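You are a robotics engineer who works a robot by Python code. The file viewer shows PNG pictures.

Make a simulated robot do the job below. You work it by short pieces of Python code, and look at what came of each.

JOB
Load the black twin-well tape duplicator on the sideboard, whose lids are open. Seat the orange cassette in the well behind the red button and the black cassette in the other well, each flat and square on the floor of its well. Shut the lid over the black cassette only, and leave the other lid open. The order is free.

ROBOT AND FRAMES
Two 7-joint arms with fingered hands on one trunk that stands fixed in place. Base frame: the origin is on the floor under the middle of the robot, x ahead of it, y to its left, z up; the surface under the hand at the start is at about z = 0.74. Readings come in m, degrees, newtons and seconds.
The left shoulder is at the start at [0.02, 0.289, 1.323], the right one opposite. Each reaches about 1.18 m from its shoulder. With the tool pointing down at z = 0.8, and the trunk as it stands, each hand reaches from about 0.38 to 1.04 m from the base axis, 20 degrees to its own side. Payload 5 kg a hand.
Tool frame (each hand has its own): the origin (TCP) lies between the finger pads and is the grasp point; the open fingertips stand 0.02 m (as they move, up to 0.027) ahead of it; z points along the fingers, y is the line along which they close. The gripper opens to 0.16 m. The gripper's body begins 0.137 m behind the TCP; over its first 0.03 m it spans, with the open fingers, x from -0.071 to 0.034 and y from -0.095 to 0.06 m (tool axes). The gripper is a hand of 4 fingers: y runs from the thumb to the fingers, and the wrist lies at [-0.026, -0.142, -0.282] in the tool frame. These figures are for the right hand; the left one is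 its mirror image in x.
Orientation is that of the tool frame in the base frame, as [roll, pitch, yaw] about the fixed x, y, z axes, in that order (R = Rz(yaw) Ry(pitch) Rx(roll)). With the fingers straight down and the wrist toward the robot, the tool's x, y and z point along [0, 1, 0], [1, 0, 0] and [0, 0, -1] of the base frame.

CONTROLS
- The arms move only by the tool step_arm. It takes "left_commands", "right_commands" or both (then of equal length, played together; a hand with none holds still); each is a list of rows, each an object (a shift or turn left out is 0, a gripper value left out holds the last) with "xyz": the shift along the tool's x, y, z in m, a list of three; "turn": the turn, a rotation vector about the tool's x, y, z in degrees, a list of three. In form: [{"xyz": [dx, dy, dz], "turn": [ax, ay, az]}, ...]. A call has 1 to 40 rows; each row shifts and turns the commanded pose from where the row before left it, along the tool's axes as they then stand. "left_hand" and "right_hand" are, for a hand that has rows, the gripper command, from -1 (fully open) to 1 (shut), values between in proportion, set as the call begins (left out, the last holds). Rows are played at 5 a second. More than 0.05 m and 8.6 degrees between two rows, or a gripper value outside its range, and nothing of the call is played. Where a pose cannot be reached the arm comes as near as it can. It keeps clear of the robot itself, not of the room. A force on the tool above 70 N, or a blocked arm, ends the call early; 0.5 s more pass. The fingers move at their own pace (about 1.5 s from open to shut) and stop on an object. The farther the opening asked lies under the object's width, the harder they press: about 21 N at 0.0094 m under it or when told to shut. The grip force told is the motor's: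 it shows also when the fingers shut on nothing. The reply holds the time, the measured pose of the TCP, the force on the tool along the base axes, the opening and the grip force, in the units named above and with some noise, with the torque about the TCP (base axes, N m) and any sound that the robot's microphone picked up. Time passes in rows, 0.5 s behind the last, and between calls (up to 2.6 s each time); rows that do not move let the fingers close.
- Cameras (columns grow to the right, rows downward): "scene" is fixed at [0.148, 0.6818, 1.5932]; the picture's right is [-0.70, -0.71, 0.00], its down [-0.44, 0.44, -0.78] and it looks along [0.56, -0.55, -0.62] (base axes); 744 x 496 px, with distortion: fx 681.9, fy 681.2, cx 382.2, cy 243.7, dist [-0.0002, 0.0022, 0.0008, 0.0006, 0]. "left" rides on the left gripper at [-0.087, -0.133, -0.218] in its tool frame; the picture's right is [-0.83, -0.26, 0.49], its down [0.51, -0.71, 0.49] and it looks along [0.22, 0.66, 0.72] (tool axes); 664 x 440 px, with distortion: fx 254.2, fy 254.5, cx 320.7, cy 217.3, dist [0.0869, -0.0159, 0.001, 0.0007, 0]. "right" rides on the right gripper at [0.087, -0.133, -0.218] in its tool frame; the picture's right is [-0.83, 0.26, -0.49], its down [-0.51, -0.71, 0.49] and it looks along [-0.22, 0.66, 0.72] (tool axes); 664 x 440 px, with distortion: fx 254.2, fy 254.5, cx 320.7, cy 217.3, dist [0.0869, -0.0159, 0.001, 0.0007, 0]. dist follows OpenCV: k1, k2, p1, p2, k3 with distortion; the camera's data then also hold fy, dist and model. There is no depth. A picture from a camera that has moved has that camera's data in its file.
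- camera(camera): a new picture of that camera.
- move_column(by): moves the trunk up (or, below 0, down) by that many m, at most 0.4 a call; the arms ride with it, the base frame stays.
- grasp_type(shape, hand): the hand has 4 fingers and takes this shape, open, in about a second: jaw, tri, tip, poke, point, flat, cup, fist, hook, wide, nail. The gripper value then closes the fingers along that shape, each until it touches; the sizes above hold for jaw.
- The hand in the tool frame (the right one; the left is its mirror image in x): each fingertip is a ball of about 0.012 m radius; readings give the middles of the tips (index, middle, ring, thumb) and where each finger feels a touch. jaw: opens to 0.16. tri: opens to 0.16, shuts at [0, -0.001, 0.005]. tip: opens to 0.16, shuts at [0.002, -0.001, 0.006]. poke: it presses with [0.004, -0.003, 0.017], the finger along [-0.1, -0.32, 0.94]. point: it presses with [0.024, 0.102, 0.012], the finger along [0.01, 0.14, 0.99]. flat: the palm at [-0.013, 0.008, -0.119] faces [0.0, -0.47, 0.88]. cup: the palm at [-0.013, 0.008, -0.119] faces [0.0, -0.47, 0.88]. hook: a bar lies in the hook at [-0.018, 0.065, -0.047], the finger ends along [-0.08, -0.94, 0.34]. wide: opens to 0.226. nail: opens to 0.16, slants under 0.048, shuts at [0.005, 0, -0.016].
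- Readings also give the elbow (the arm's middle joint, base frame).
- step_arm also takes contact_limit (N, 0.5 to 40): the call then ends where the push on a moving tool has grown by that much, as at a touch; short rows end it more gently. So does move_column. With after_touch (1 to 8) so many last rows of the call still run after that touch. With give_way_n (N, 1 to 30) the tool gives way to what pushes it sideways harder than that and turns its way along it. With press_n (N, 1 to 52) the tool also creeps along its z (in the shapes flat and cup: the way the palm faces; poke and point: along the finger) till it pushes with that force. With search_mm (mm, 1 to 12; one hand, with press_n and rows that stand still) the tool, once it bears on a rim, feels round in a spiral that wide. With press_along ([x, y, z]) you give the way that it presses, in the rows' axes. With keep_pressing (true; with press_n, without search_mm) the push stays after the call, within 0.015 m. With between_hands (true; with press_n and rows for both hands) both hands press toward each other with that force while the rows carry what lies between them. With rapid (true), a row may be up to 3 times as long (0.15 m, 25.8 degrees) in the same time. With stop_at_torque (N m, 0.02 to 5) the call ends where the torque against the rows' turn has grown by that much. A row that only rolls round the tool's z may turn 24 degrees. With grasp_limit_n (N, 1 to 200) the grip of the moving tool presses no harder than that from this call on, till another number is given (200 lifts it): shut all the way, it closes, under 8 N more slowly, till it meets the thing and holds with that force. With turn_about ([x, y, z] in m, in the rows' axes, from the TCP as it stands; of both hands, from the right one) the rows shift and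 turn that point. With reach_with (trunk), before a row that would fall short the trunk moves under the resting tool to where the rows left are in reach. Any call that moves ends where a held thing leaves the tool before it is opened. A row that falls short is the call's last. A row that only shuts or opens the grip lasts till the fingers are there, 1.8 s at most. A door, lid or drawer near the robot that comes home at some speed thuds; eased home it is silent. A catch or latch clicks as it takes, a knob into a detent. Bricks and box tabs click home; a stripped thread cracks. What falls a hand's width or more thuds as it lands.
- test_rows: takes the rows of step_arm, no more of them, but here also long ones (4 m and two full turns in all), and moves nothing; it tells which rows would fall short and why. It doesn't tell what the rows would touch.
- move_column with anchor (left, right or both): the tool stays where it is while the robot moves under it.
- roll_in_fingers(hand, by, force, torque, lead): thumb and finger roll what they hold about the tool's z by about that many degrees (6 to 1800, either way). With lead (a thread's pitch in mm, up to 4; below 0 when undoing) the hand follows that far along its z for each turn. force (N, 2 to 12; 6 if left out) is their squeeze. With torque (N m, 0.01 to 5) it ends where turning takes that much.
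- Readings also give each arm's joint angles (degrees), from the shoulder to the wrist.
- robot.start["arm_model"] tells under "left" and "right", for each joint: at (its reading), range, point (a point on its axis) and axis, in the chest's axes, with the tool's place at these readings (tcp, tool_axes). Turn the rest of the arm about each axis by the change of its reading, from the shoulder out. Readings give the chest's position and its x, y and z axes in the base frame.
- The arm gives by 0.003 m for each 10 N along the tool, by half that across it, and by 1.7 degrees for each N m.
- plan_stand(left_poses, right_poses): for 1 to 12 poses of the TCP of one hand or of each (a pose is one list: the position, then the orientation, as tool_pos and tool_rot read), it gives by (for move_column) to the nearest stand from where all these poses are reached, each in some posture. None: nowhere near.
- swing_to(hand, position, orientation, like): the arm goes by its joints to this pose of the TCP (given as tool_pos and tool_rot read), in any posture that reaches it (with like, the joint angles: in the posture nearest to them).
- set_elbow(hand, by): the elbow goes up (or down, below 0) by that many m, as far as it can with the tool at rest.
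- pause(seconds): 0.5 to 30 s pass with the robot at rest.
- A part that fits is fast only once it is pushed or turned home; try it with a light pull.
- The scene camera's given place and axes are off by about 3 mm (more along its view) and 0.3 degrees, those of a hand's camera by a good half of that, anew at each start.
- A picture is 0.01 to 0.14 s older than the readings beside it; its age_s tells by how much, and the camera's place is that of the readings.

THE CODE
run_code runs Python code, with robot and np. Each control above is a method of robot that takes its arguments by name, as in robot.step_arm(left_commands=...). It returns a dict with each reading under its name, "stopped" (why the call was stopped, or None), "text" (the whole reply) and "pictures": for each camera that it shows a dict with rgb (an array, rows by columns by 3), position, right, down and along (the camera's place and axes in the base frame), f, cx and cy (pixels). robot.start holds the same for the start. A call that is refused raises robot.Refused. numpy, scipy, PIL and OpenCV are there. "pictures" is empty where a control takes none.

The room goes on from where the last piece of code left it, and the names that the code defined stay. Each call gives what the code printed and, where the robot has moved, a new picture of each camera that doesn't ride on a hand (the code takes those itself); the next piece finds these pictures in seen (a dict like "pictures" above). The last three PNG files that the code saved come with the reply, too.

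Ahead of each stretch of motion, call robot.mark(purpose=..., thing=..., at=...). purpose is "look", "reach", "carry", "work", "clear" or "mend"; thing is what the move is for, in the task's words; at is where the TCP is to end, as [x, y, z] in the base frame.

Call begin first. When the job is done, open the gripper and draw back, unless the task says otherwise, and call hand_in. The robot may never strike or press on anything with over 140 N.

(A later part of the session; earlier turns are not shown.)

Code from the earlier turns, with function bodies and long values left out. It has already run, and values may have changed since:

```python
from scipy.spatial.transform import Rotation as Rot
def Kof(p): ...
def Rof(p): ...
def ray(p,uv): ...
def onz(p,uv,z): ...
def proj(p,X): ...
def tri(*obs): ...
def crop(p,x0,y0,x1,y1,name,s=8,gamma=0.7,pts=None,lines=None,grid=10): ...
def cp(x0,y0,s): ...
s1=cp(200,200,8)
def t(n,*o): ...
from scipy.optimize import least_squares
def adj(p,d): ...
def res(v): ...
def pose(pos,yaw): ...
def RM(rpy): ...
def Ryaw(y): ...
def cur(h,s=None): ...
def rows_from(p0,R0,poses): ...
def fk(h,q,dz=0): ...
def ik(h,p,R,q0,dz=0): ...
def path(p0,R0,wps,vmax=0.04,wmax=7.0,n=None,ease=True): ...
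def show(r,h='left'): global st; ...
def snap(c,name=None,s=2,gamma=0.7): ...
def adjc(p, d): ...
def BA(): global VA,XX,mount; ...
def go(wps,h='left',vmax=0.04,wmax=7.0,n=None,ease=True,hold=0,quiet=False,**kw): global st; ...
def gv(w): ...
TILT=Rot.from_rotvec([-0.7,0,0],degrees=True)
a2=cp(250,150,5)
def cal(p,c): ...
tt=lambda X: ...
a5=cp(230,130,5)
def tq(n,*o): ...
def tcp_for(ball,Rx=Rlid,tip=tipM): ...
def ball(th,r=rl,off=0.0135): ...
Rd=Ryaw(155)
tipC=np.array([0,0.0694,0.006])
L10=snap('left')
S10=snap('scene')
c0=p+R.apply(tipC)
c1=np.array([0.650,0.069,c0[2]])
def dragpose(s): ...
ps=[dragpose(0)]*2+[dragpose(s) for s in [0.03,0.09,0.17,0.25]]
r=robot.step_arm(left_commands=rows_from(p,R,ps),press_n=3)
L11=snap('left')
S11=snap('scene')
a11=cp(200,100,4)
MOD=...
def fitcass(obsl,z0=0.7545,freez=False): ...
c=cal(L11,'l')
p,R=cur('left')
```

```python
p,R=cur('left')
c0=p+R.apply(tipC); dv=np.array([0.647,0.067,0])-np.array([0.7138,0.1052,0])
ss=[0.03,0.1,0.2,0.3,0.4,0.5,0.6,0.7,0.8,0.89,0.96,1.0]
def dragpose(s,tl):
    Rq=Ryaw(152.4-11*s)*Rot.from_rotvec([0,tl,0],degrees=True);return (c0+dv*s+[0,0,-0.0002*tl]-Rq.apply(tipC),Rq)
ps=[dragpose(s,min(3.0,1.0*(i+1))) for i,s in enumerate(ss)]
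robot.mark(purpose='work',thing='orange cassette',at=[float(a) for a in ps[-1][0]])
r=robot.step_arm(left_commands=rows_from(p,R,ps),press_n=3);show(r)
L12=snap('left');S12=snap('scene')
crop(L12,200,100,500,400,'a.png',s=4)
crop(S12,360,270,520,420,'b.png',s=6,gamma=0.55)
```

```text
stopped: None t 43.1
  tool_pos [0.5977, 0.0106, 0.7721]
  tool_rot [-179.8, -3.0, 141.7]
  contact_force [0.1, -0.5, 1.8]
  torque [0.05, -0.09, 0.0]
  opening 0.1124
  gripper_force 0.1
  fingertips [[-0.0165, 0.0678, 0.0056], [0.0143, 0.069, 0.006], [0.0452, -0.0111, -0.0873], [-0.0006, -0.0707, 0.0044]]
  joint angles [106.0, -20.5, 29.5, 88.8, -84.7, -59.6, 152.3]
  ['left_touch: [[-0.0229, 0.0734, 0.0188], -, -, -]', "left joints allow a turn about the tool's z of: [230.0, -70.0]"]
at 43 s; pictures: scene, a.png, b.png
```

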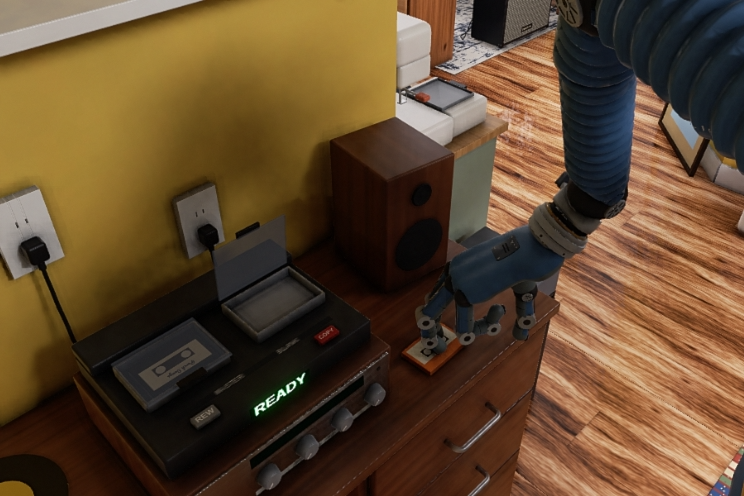

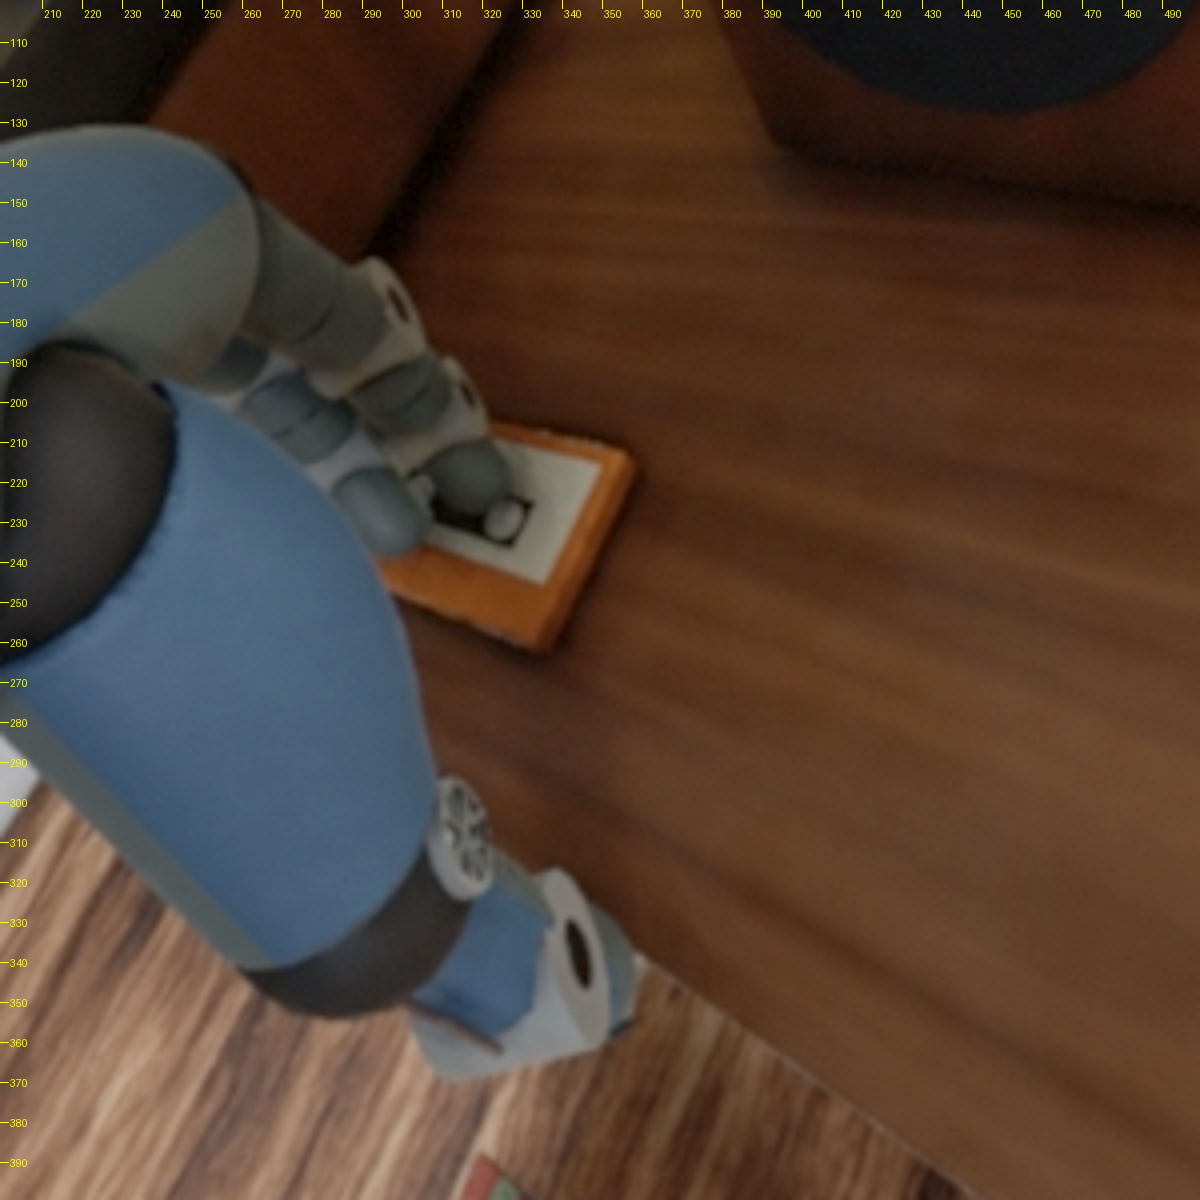

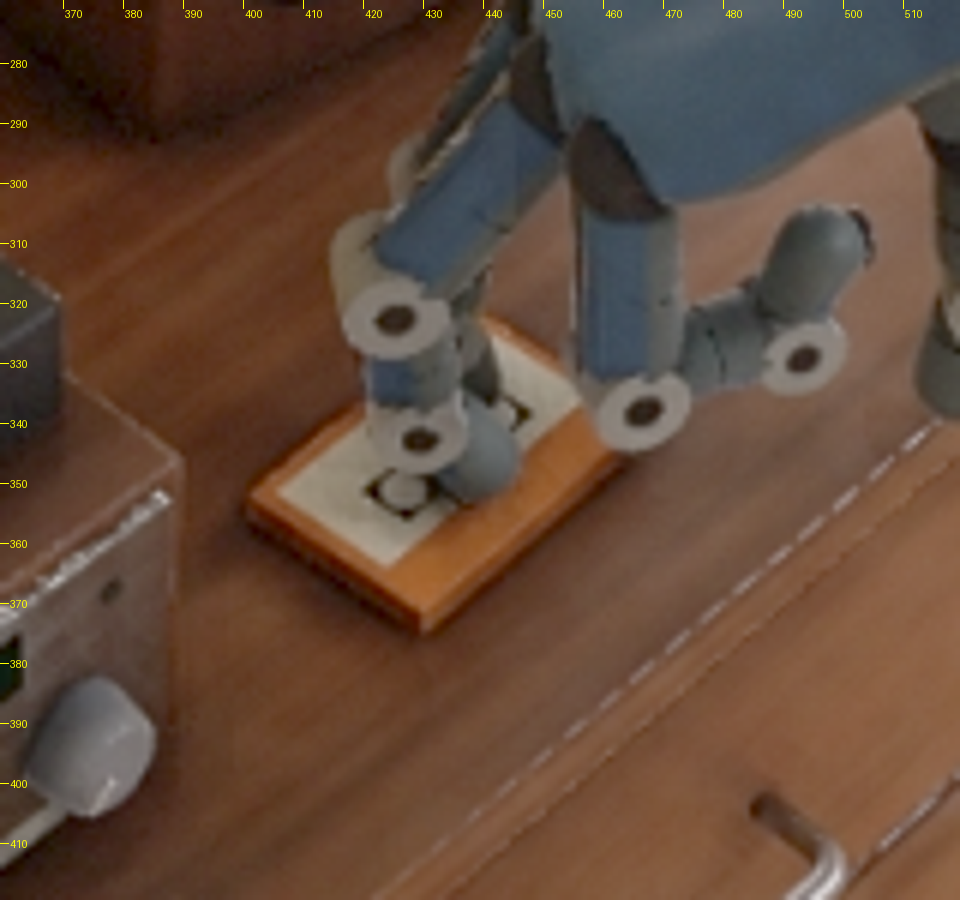

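```python
b12=cp(360,270,6)
c=cal(L12,'l');sc=cal(S12,'s')
ol=[(c,'fr',a11(602,465)),(c,'nr',a11(546,586)),(c,'hubR',a11(504,520))]
os_=[(sc,'fl',b12(275,493)),(sc,'nl',b12(388,567)),(sc,'hubL',b12(404,492))]
fitcass(ol);fitcass(os_);v=fitcass(ol+os_)
```

```text
centre [0.6433 0.0649 0.7545] yaw 2.9 rms 0.24
centre [0.6435 0.0671 0.7545] yaw 2.4 rms 0.18
centre [0.6437 0.0658 0.7545] yaw 2.3 rms 0.46
at 43 s; pictures: none, as the robot has not moved
```

```python
Rg=Ryaw(182.6)*Rot.from_rotvec([-0.5,0,0],degrees=True)
robot.mark(purpose='reach',thing='orange cassette',at=[0.6415,0.067,0.76])
p,R=cur('left')
r=go([(p+[0.001,0.001,0.014],R),([.620,.040,.800],Ryaw(162)),([.6405,.066,.792],Ryaw(181)),([.6415,.067,.777],Rg)],vmax=0.014,wmax=6,left_hand=gv(0.117),hold=1)
L13=snap('left');S13=snap('scene')
crop(L13,250,150,500,400,'a.png',s=5)
```

```text
stopped: None t 45.6
  tool_pos [0.6435, 0.0652, 0.7745]
  tool_rot [179.6, -0.5, -177.5]
  contact_force [0.2, 0.9, 0.4]
  torque [-0.01, -0.02, 0.01]
  opening 0.1162
  gripper_force 0.0
  fingertips [[-0.0154, 0.0706, 0.0061], [0.0143, 0.0709, 0.0062], [0.0452, -0.0111, -0.0873], [-0.0004, -0.0722, 0.0049]]
  joint angles [96.4, -12.1, 35.7, 68.9, -70.0, -78.2, 162.6]
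  ["left joints allow a turn about the tool's z of: [280.0, -50.0]"]
at 46 s; pictures: scene, a.png
```

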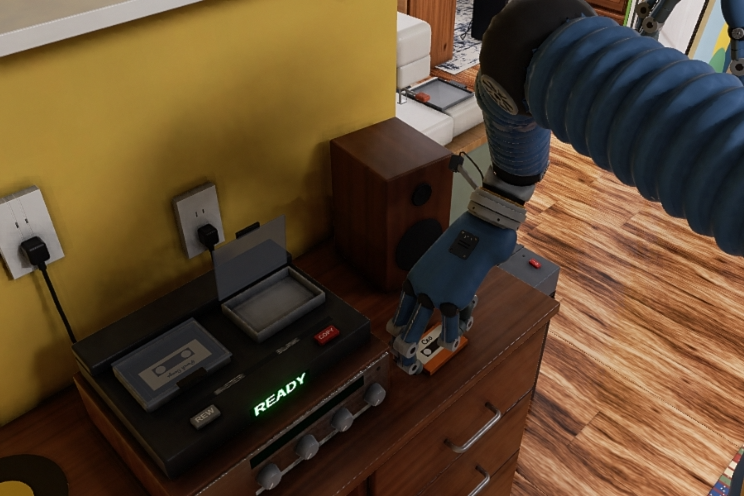

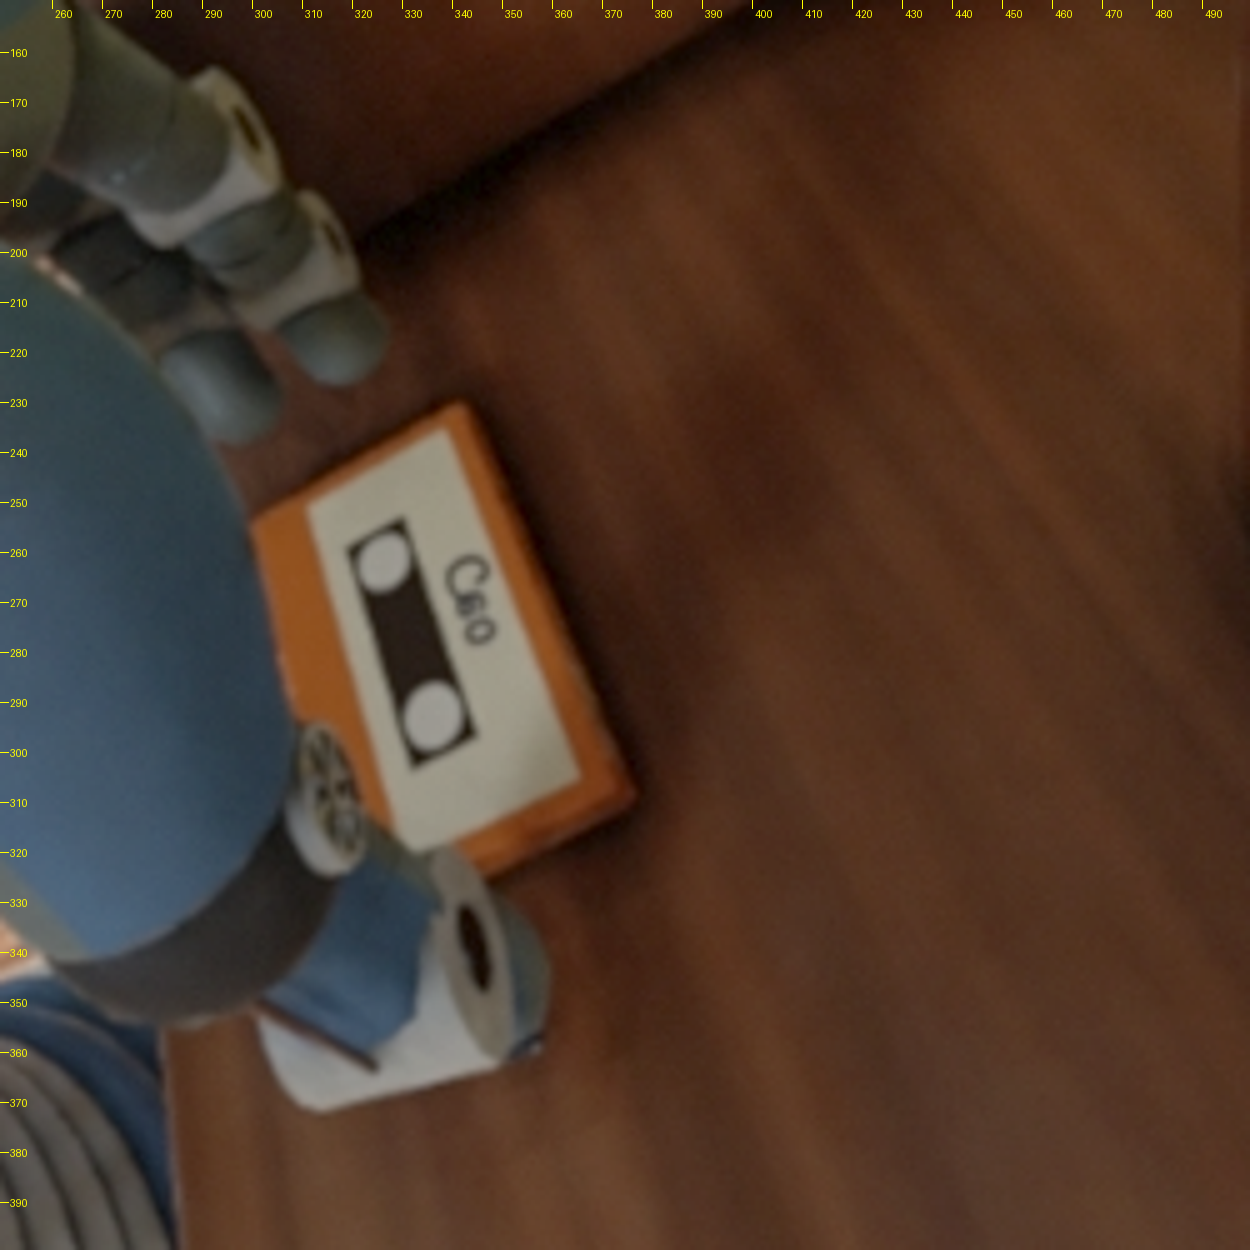

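```python
c=cal(L13,'l')
v=fitcass([(c,'fl',a2(446,427)),(c,'fr',a2(583,776)),(c,'nl',a2(305,506)),(c,'hubL',a2(383,561)),(c,'hubR',a2(434,717))])
p,R=cur('left')
dxy=np.array([v[0]-0.002-p[0],v[1]+0.001-p[1],0]);print(dxy)
assert np.linalg.norm(dxy)<0.006
r=go([(p+dxy*0.8+[0,0,-0.006],R),(p+dxy*0.8+[0,0,-0.020],R)],vmax=0.003,ease=False,contact_limit=2.5)
assert r['stopped'] and r['left_tool_pos'][2]<0.763
r=robot.step_arm(left_commands=[{'xyz':[0,0,0.0005]}]+[{}]*7,left_hand=1,grasp_limit_n=10);show(r)
L14=snap('left');crop(L14,250,150,500,400,'a.png',s=5)
```

```text
centre [0.6436 0.0676 0.7545] yaw 2.1 rms 0.21
[-0.0019  0.0034  0.    ]
stopped: stopped in row 7 (left hand): the force on the tool changed by as much as was asked; the commanded pose now lies on the row's line, as far along as the tool got t 47.6
  tool_pos [0.6398, 0.069, 0.7606]
  tool_rot [179.6, -0.3, -177.7]
  contact_force [0.9, -1.0, 1.9]
  torque [0.13, 0.02, -0.04]
  opening 0.1171
  gripper_force 0.0
  fingertips [[-0.0154, 0.0706, 0.0061], [0.0143, 0.0709, 0.0062], [0.0452, -0.0111, -0.0873], [-0.0004, -0.0722, 0.0049]]
  joint angles [94.7, -12.3, 35.1, 68.1, -70.9, -77.6, 162.9]
  ['left_touch: [-, [0.0213, 0.0707, 0.0201], -, -]', "left joints allow a turn about the tool's z of: [110.0, -50.0]", "stopped in row 7 (left hand): the force on the tool changed by as much as was asked; the commanded pose now lies on the row's line, as far along as the tool got"]
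stopped: None t 50.0
  tool_pos [0.6407, 0.0679, 0.7612]
  tool_rot [179.7, -0.2, -177.7]
  contact_force [0.8, -0.8, 3.6]
  torque [-0.02, 0.04, 0.03]
  opening 0.092
  gripper_force 9.8
  fingertips [[-0.0146, 0.0558, 0.0058], [0.0162, 0.0562, 0.0059], [0.0454, -0.0092, -0.0997], [-0.0006, -0.0632, 0.0053]]
  joint angles [94.8, -12.2, 35.1, 68.2, -70.9, -77.4, 162.9]
  ['left_touch: [[-0.0152, 0.0474, 0.0091], [0.0161, 0.0471, 0.0111], -, [0.0001, -0.0531, 0.0091]]', "left joints allow a turn about the tool's z of: [110.0, -50.0]"]
at 50 s; pictures: scene, a.png
```

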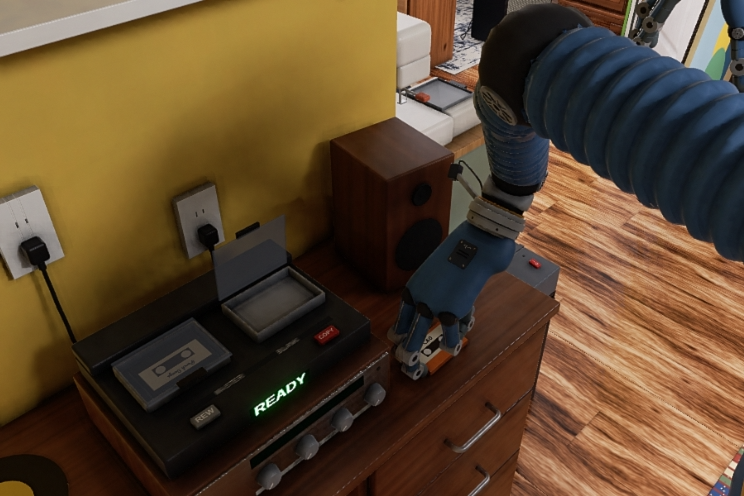

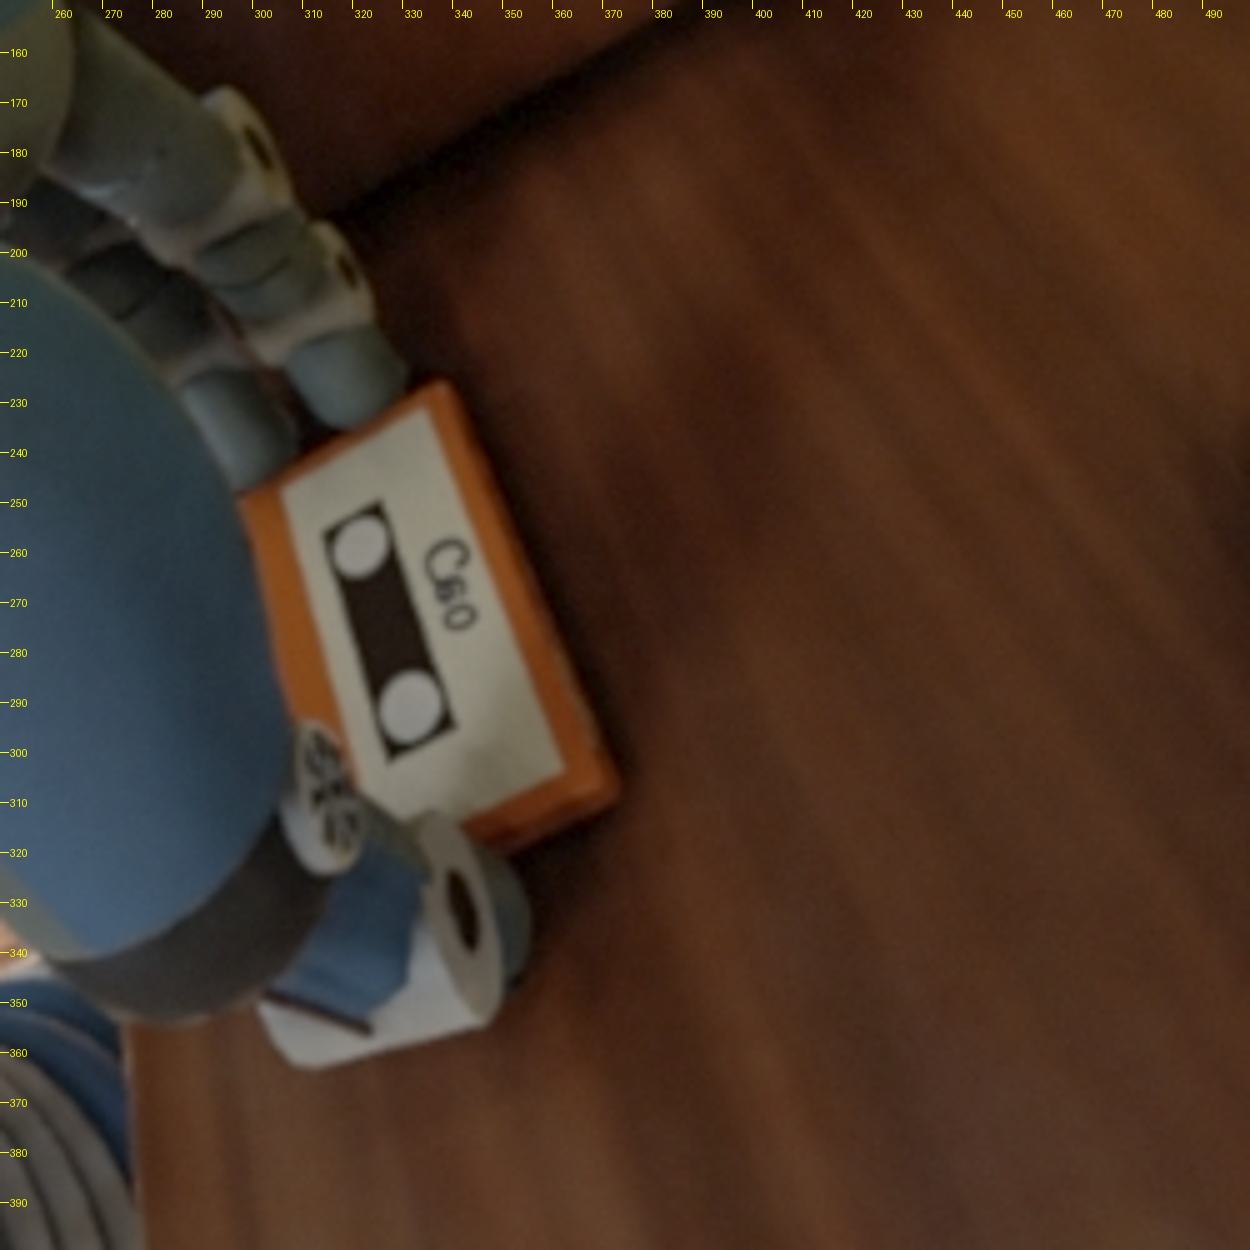

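```python
c=cal(L14,'l')
v=fitcass([(c,'fl',a2(426,405)),(c,'fr',a2(568,770)),(c,'nl',a2(279,487)),(c,'hubL',a2(361,546)),(c,'hubR',a2(411,708))])
p,R=cur('left');ct=R.inv().apply(v[[0,1,3]]-p);print('in tool',ct)
Rw2=Rot.from_euler('y',-2.2,degrees=True)*Ryaw(180.2)*Rot.from_rotvec([-0.4,0,0],degrees=True)
tw=np.array([0.7785,0.280,0.943])-Rw2.apply(ct);print(tw)
robot.mark(purpose='carry',thing='orange cassette',at=[float(tw[0]),float(tw[1]),0.927])
ps0=[(p+[0,0,z],R) for z in [.003,.009,.019]]
wps=[([.638,.070,.90],R),([.655,.105,.970],Ryaw(181.5)*TILT),([.715,.21,.978],Ryaw(180.5)*TILT),([.758,.272,.970],Rw2),(tw+[-0.001,0,0],Rw2)]
ps=ps0+path(ps0[-1][0],R,wps,vmax=0.03)
tr=robot.test_rows(left_commands=rows_from(p,R,ps))['text'];print(tr)
assert tr.startswith('every row')
r=robot.step_arm(left_commands=rows_from(p,R,ps)+[{}]);show(r)
L15=snap('left');S15=snap('scene')
crop(L15,230,130,480,400,'a.png',s=5)
crop(S15,170,170,370,370,'b.png',s=6,gamma=0.55)
```

```text
centre [0.6443 0.067  0.7545] yaw 2.0 rms 0.19
in tool [-0.0036 -0.0011  0.0067]
[0.7746 0.281  0.9495]
every row is in reach
left fingertips at the last pose, as now bent (base frame): [[0.788, 0.338, 0.944], [0.757, 0.338, 0.942], [0.724, 0.273, 1.047], [0.774, 0.219, 0.943]]
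stopped: None t 54.5
  tool_pos [0.7721, 0.2834, 0.9478]
  tool_rot [179.7, 1.8, -179.5]
  contact_force [-0.1, -0.8, -0.6]
  torque [0.01, -0.06, -0.04]
  opening 0.0919
  gripper_force 10.4
  fingertips [[-0.0157, 0.0563, 0.0059], [0.0162, 0.0562, 0.0059], [0.045, -0.0072, -0.1024], [-0.0006, -0.0631, 0.0049]]
  joint angles [111.8, 7.7, 33.2, 73.7, -74.7, -77.5, 142.4]
  ['left_touch: [[-0.0163, 0.0466, 0.01], [0.0161, 0.0465, 0.01], -, [-0.0011, -0.0527, 0.0098]]', "left joints allow a turn about the tool's z of: [220.0, -60.0]"]
at 54 s; pictures: scene, a.png, b.png
```

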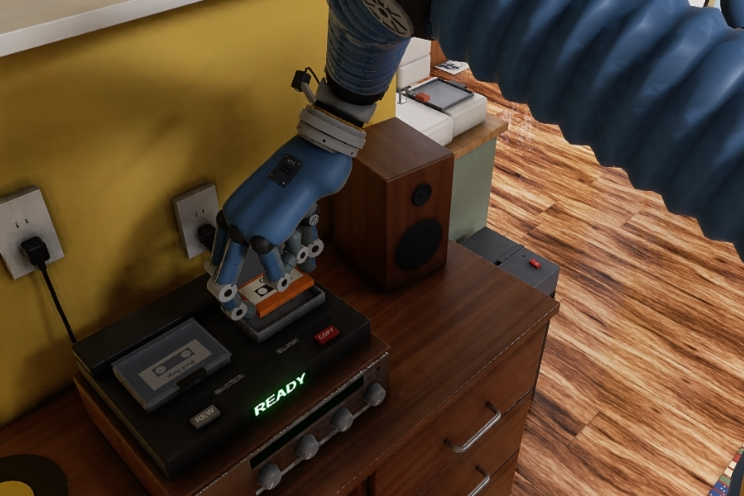

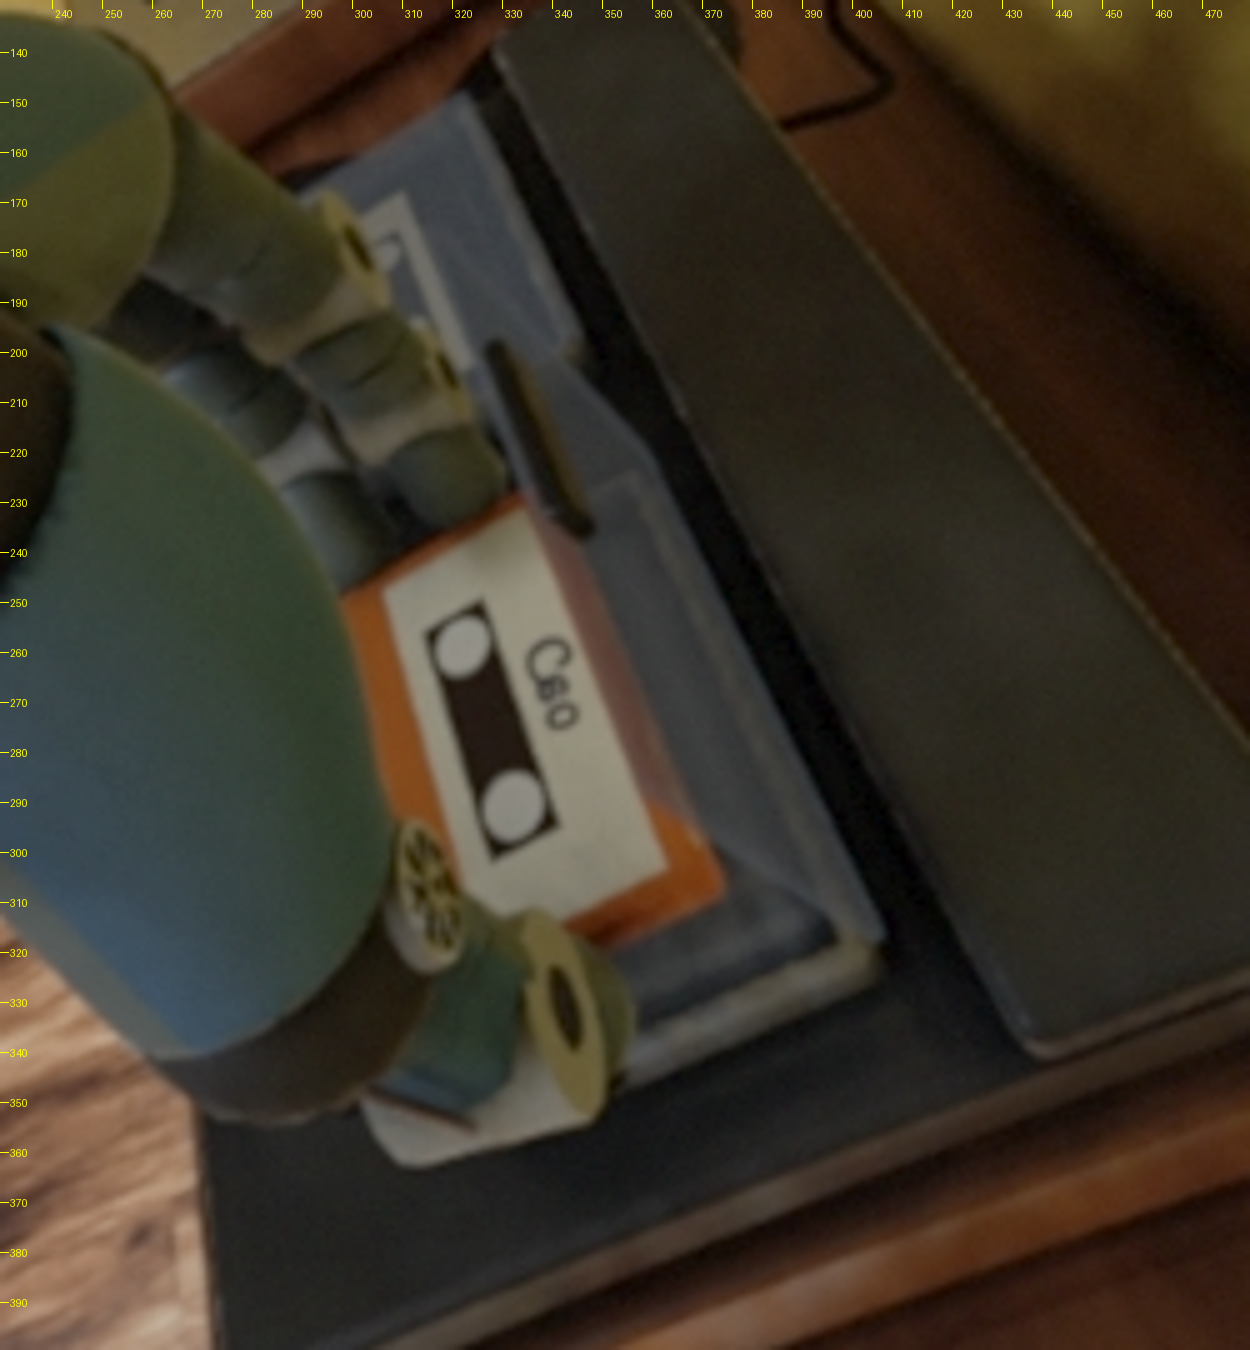

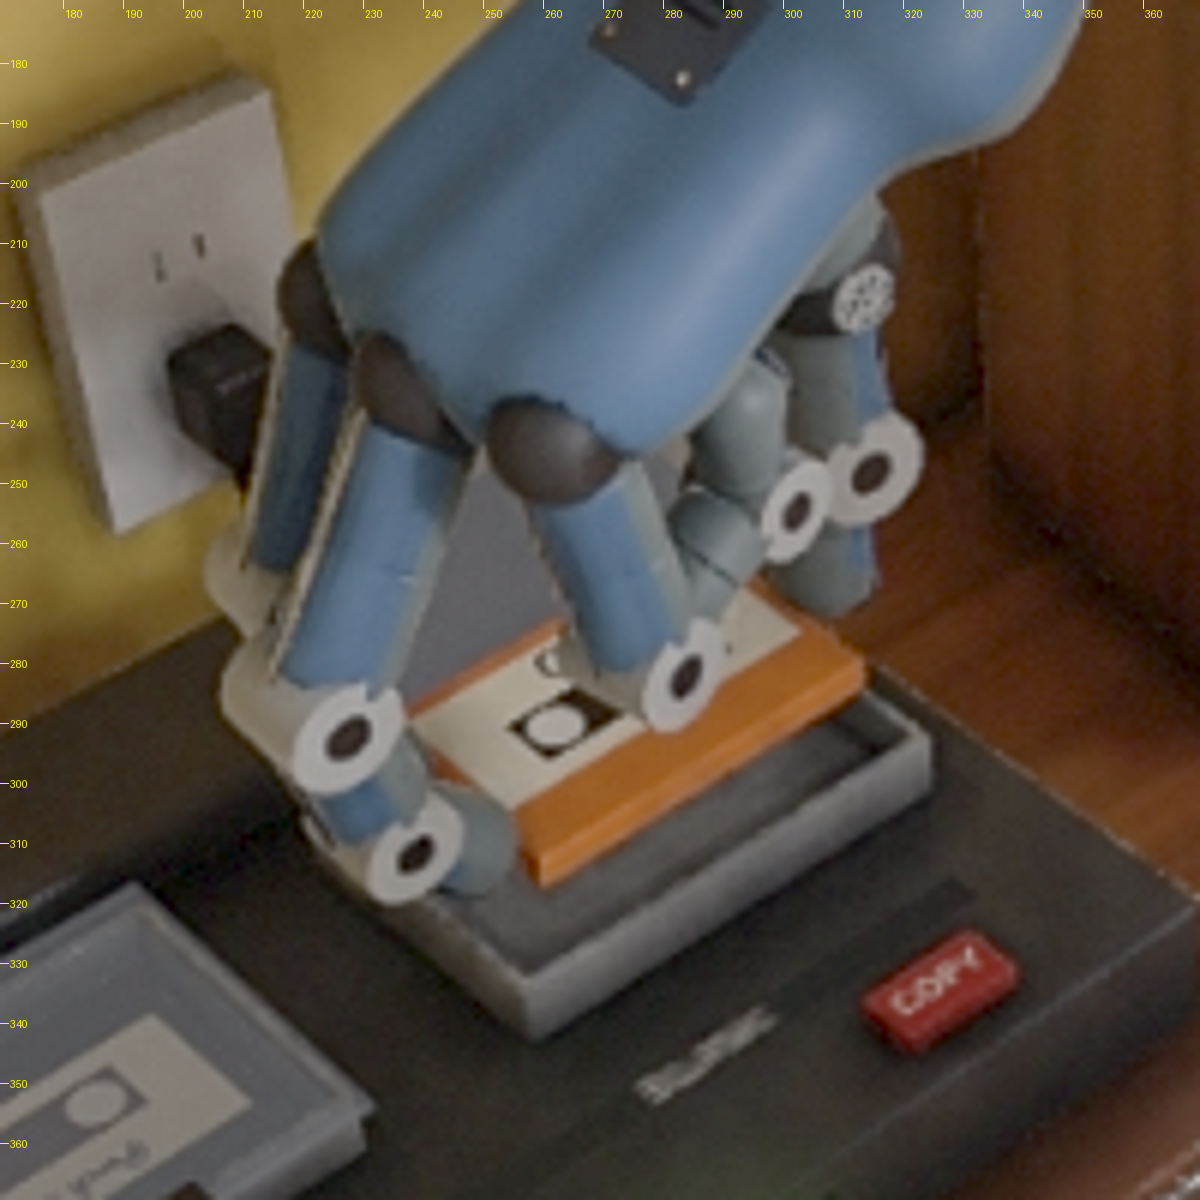

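```python
b15=cp(170,170,6)
c=cal(L15,'l');sc=cal(S15,'s')
v=fitcass([(c,'fl',a5(526,506)),(c,'fr',a5(669,868)),(c,'nl',a5(380,590)),(c,'hubL',a5(462,646)),(c,'hubR',a5(512,808)),(sc,'hubL',b15(553,724)),(sc,'nl',b15(511,811)),(sc,'nr',b15(803,632))],z0=0.941,freez=True)
tq('Rw_BR',(c,a5(858,952)),(sc,s1(707,533)))
tq('Rw_BL',(c,a5(632,478)),(sc,s1(182,843)))
tq('Rlid_BR',(c,a5(884,940)),(sc,s1(697,505)))
tq('Rlid_TR',(c,a5(650,797)),(sc,s1(678,112)))
```

```text
centre [0.7742 0.2803 0.9411] yaw 0.6 rms 0.36
Rw_BR [0.821  0.2199 0.9111] [0.0007, 0.0007]
Rw_BL [0.8207 0.3405 0.91  ] [0.0004, 0.0004]
Rlid_BR [0.8262 0.2186 0.9144] [0.0013, 0.0013]
Rlid_TR [0.8175 0.218  1.0122] [0.0004, 0.0004]
at 54 s; pictures: none, as the robot has not moved
```

```python
p,R=cur('left')
R2=Rot.from_euler('z',-0.5,degrees=True)*R
r=go([(p+[0.0033,-0.0005,-0.011],R2),(p+[0.0033,-0.0005,-0.026],R2)],vmax=0.003,ease=False,contact_limit=2.0)
L16=snap('left');S16=snap('scene')
crop(L16,230,130,480,400,'a.png',s=5)
crop(S16,170,170,370,370,'b.png',s=6,gamma=0.55)
```

```text
stopped: stopped in row 9 (left hand): the force on the tool changed by as much as was asked; the commanded pose now lies on the row's line, as far along as the tool got t 56.8
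  tool_pos [0.7766, 0.2824, 0.9293]
  tool_rot [179.8, 2.1, 180.0]
  contact_force [-0.5, -1.1, 0.6]
  torque [0.08, 0.07, 0.05]
  opening 0.0931
  gripper_force 5.0
  fingertips [[-0.0157, 0.0563, 0.0059], [0.0162, 0.0569, 0.0057], [0.0446, -0.009, -0.0981], [0.0006, -0.0635, 0.0047]]
  joint angles [110.1, 7.4, 32.9, 72.6, -75.7, -76.3, 142.7]
  ['left_touch: [[-0.0162, 0.047, 0.0101], [0.0181, 0.0502, 0.014], -, [0.0006, -0.0529, 0.0095]]', "left joints allow a turn about the tool's z of: [210.0, -50.0]", "stopped in row 9 (left hand): the force on the tool changed by as much as was asked; the commanded pose now lies on the row's line, as far along as the tool got"]
at 57 s; pictures: scene, a.png, b.png
```

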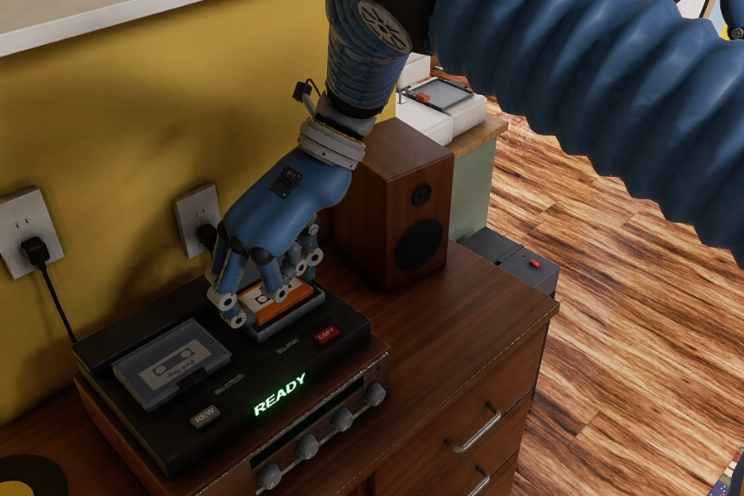

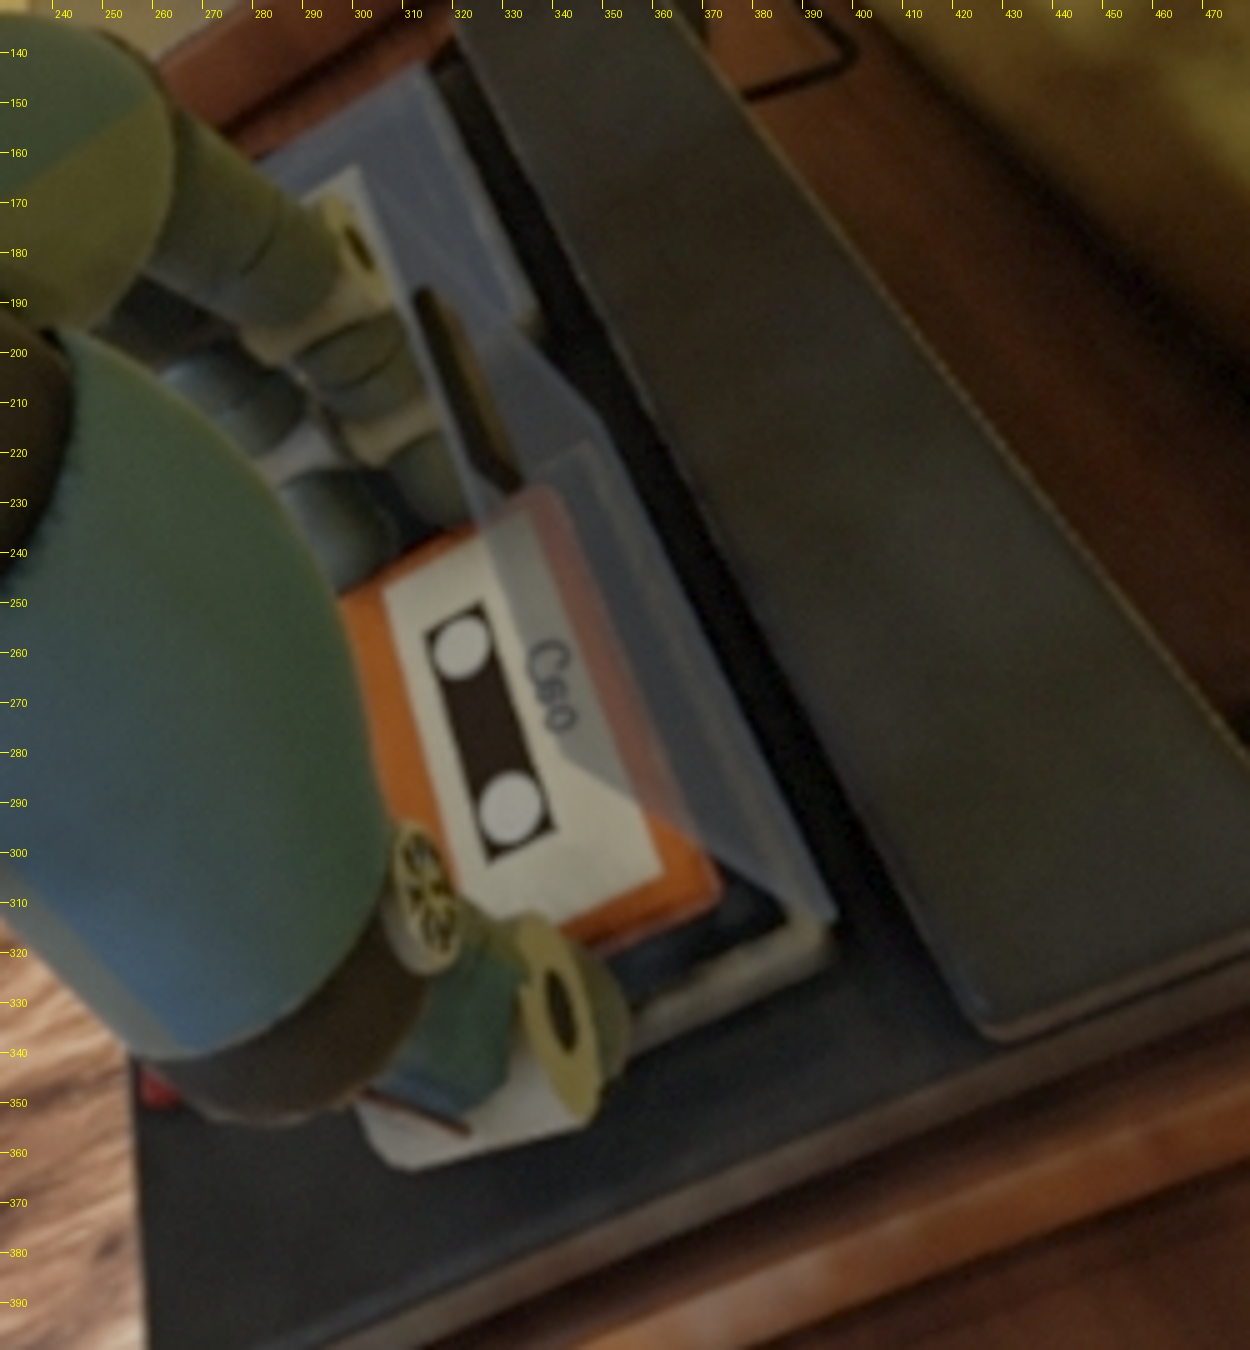

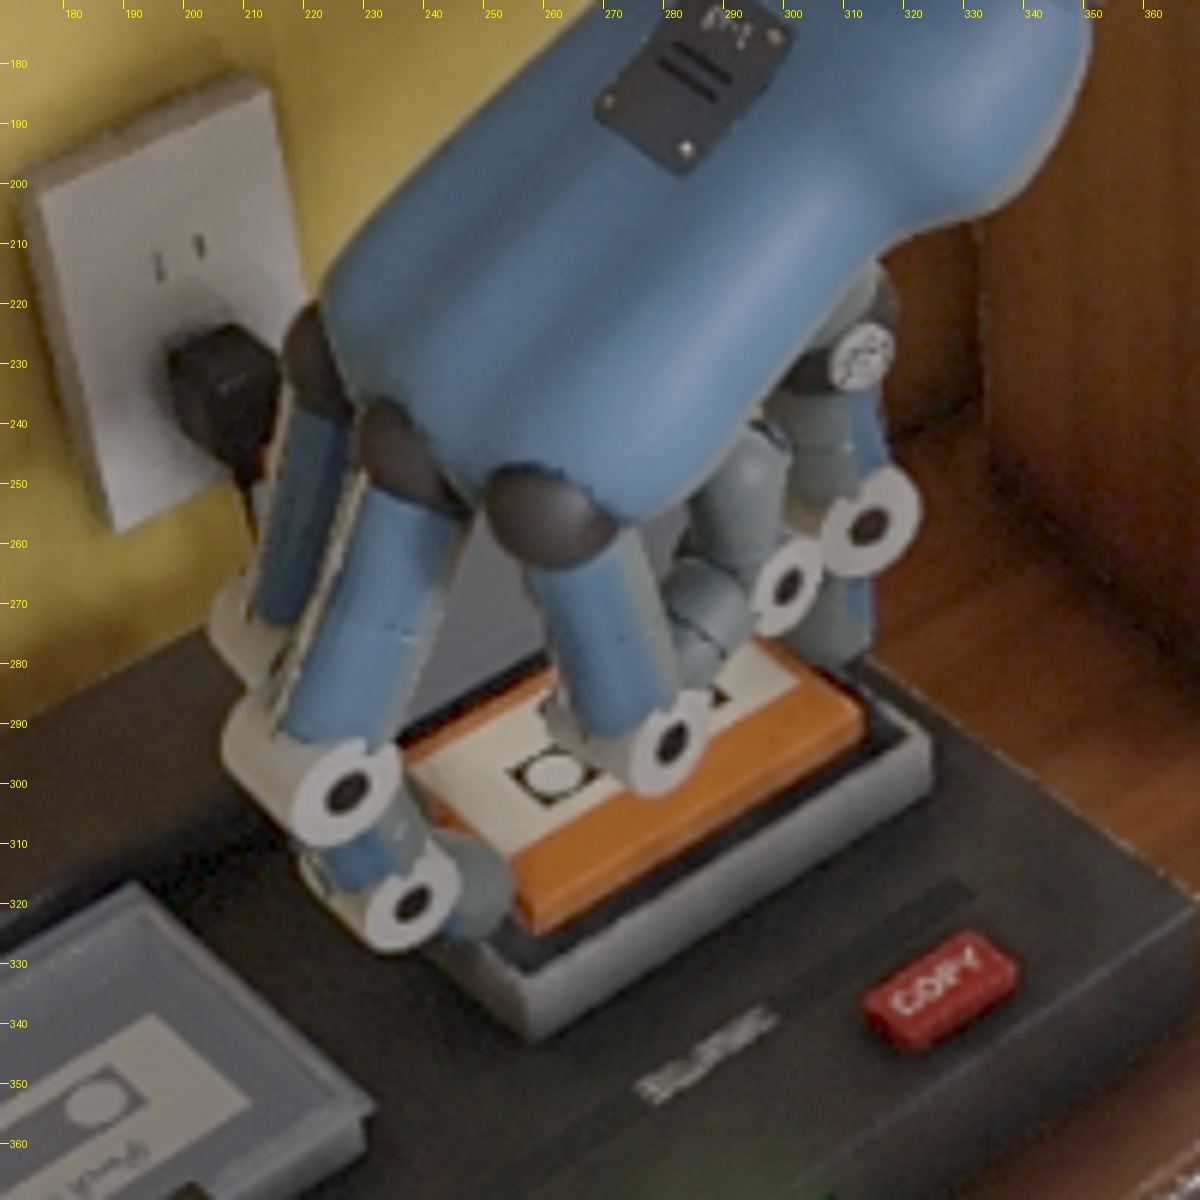

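```python
robot.mark(purpose='clear',thing='orange cassette',at=[0.776,0.282,0.930])
r=robot.step_arm(left_commands=[{'xyz':[0,0,-0.0006]},{},{}],left_hand=gv(0.114));show(r)
L17=snap('left');S17=snap('scene')
crop(L17,230,130,480,400,'a.png',s=5)
crop(S17,170,170,370,370,'b.png',s=6,gamma=0.55)
```

```text
stopped: None t 58.4
  tool_pos [0.7771, 0.2819, 0.9298]
  tool_rot [179.8, 2.1, 179.9]
  contact_force [-0.1, 0.7, -0.9]
  torque [0.01, 0.0, 0.01]
  opening 0.1145
  gripper_force 0.1
  fingertips [[-0.0166, 0.0691, 0.0066], [0.0154, 0.0701, 0.0059], [0.0452, -0.0111, -0.0867], [-0.0002, -0.0709, 0.0047]]
  joint angles [110.0, 7.3, 32.9, 72.4, -75.6, -76.4, 142.5]
  ["left joints allow a turn about the tool's z of: [210.0, -50.0]"]
at 58 s; pictures: scene, a.png, b.png
```

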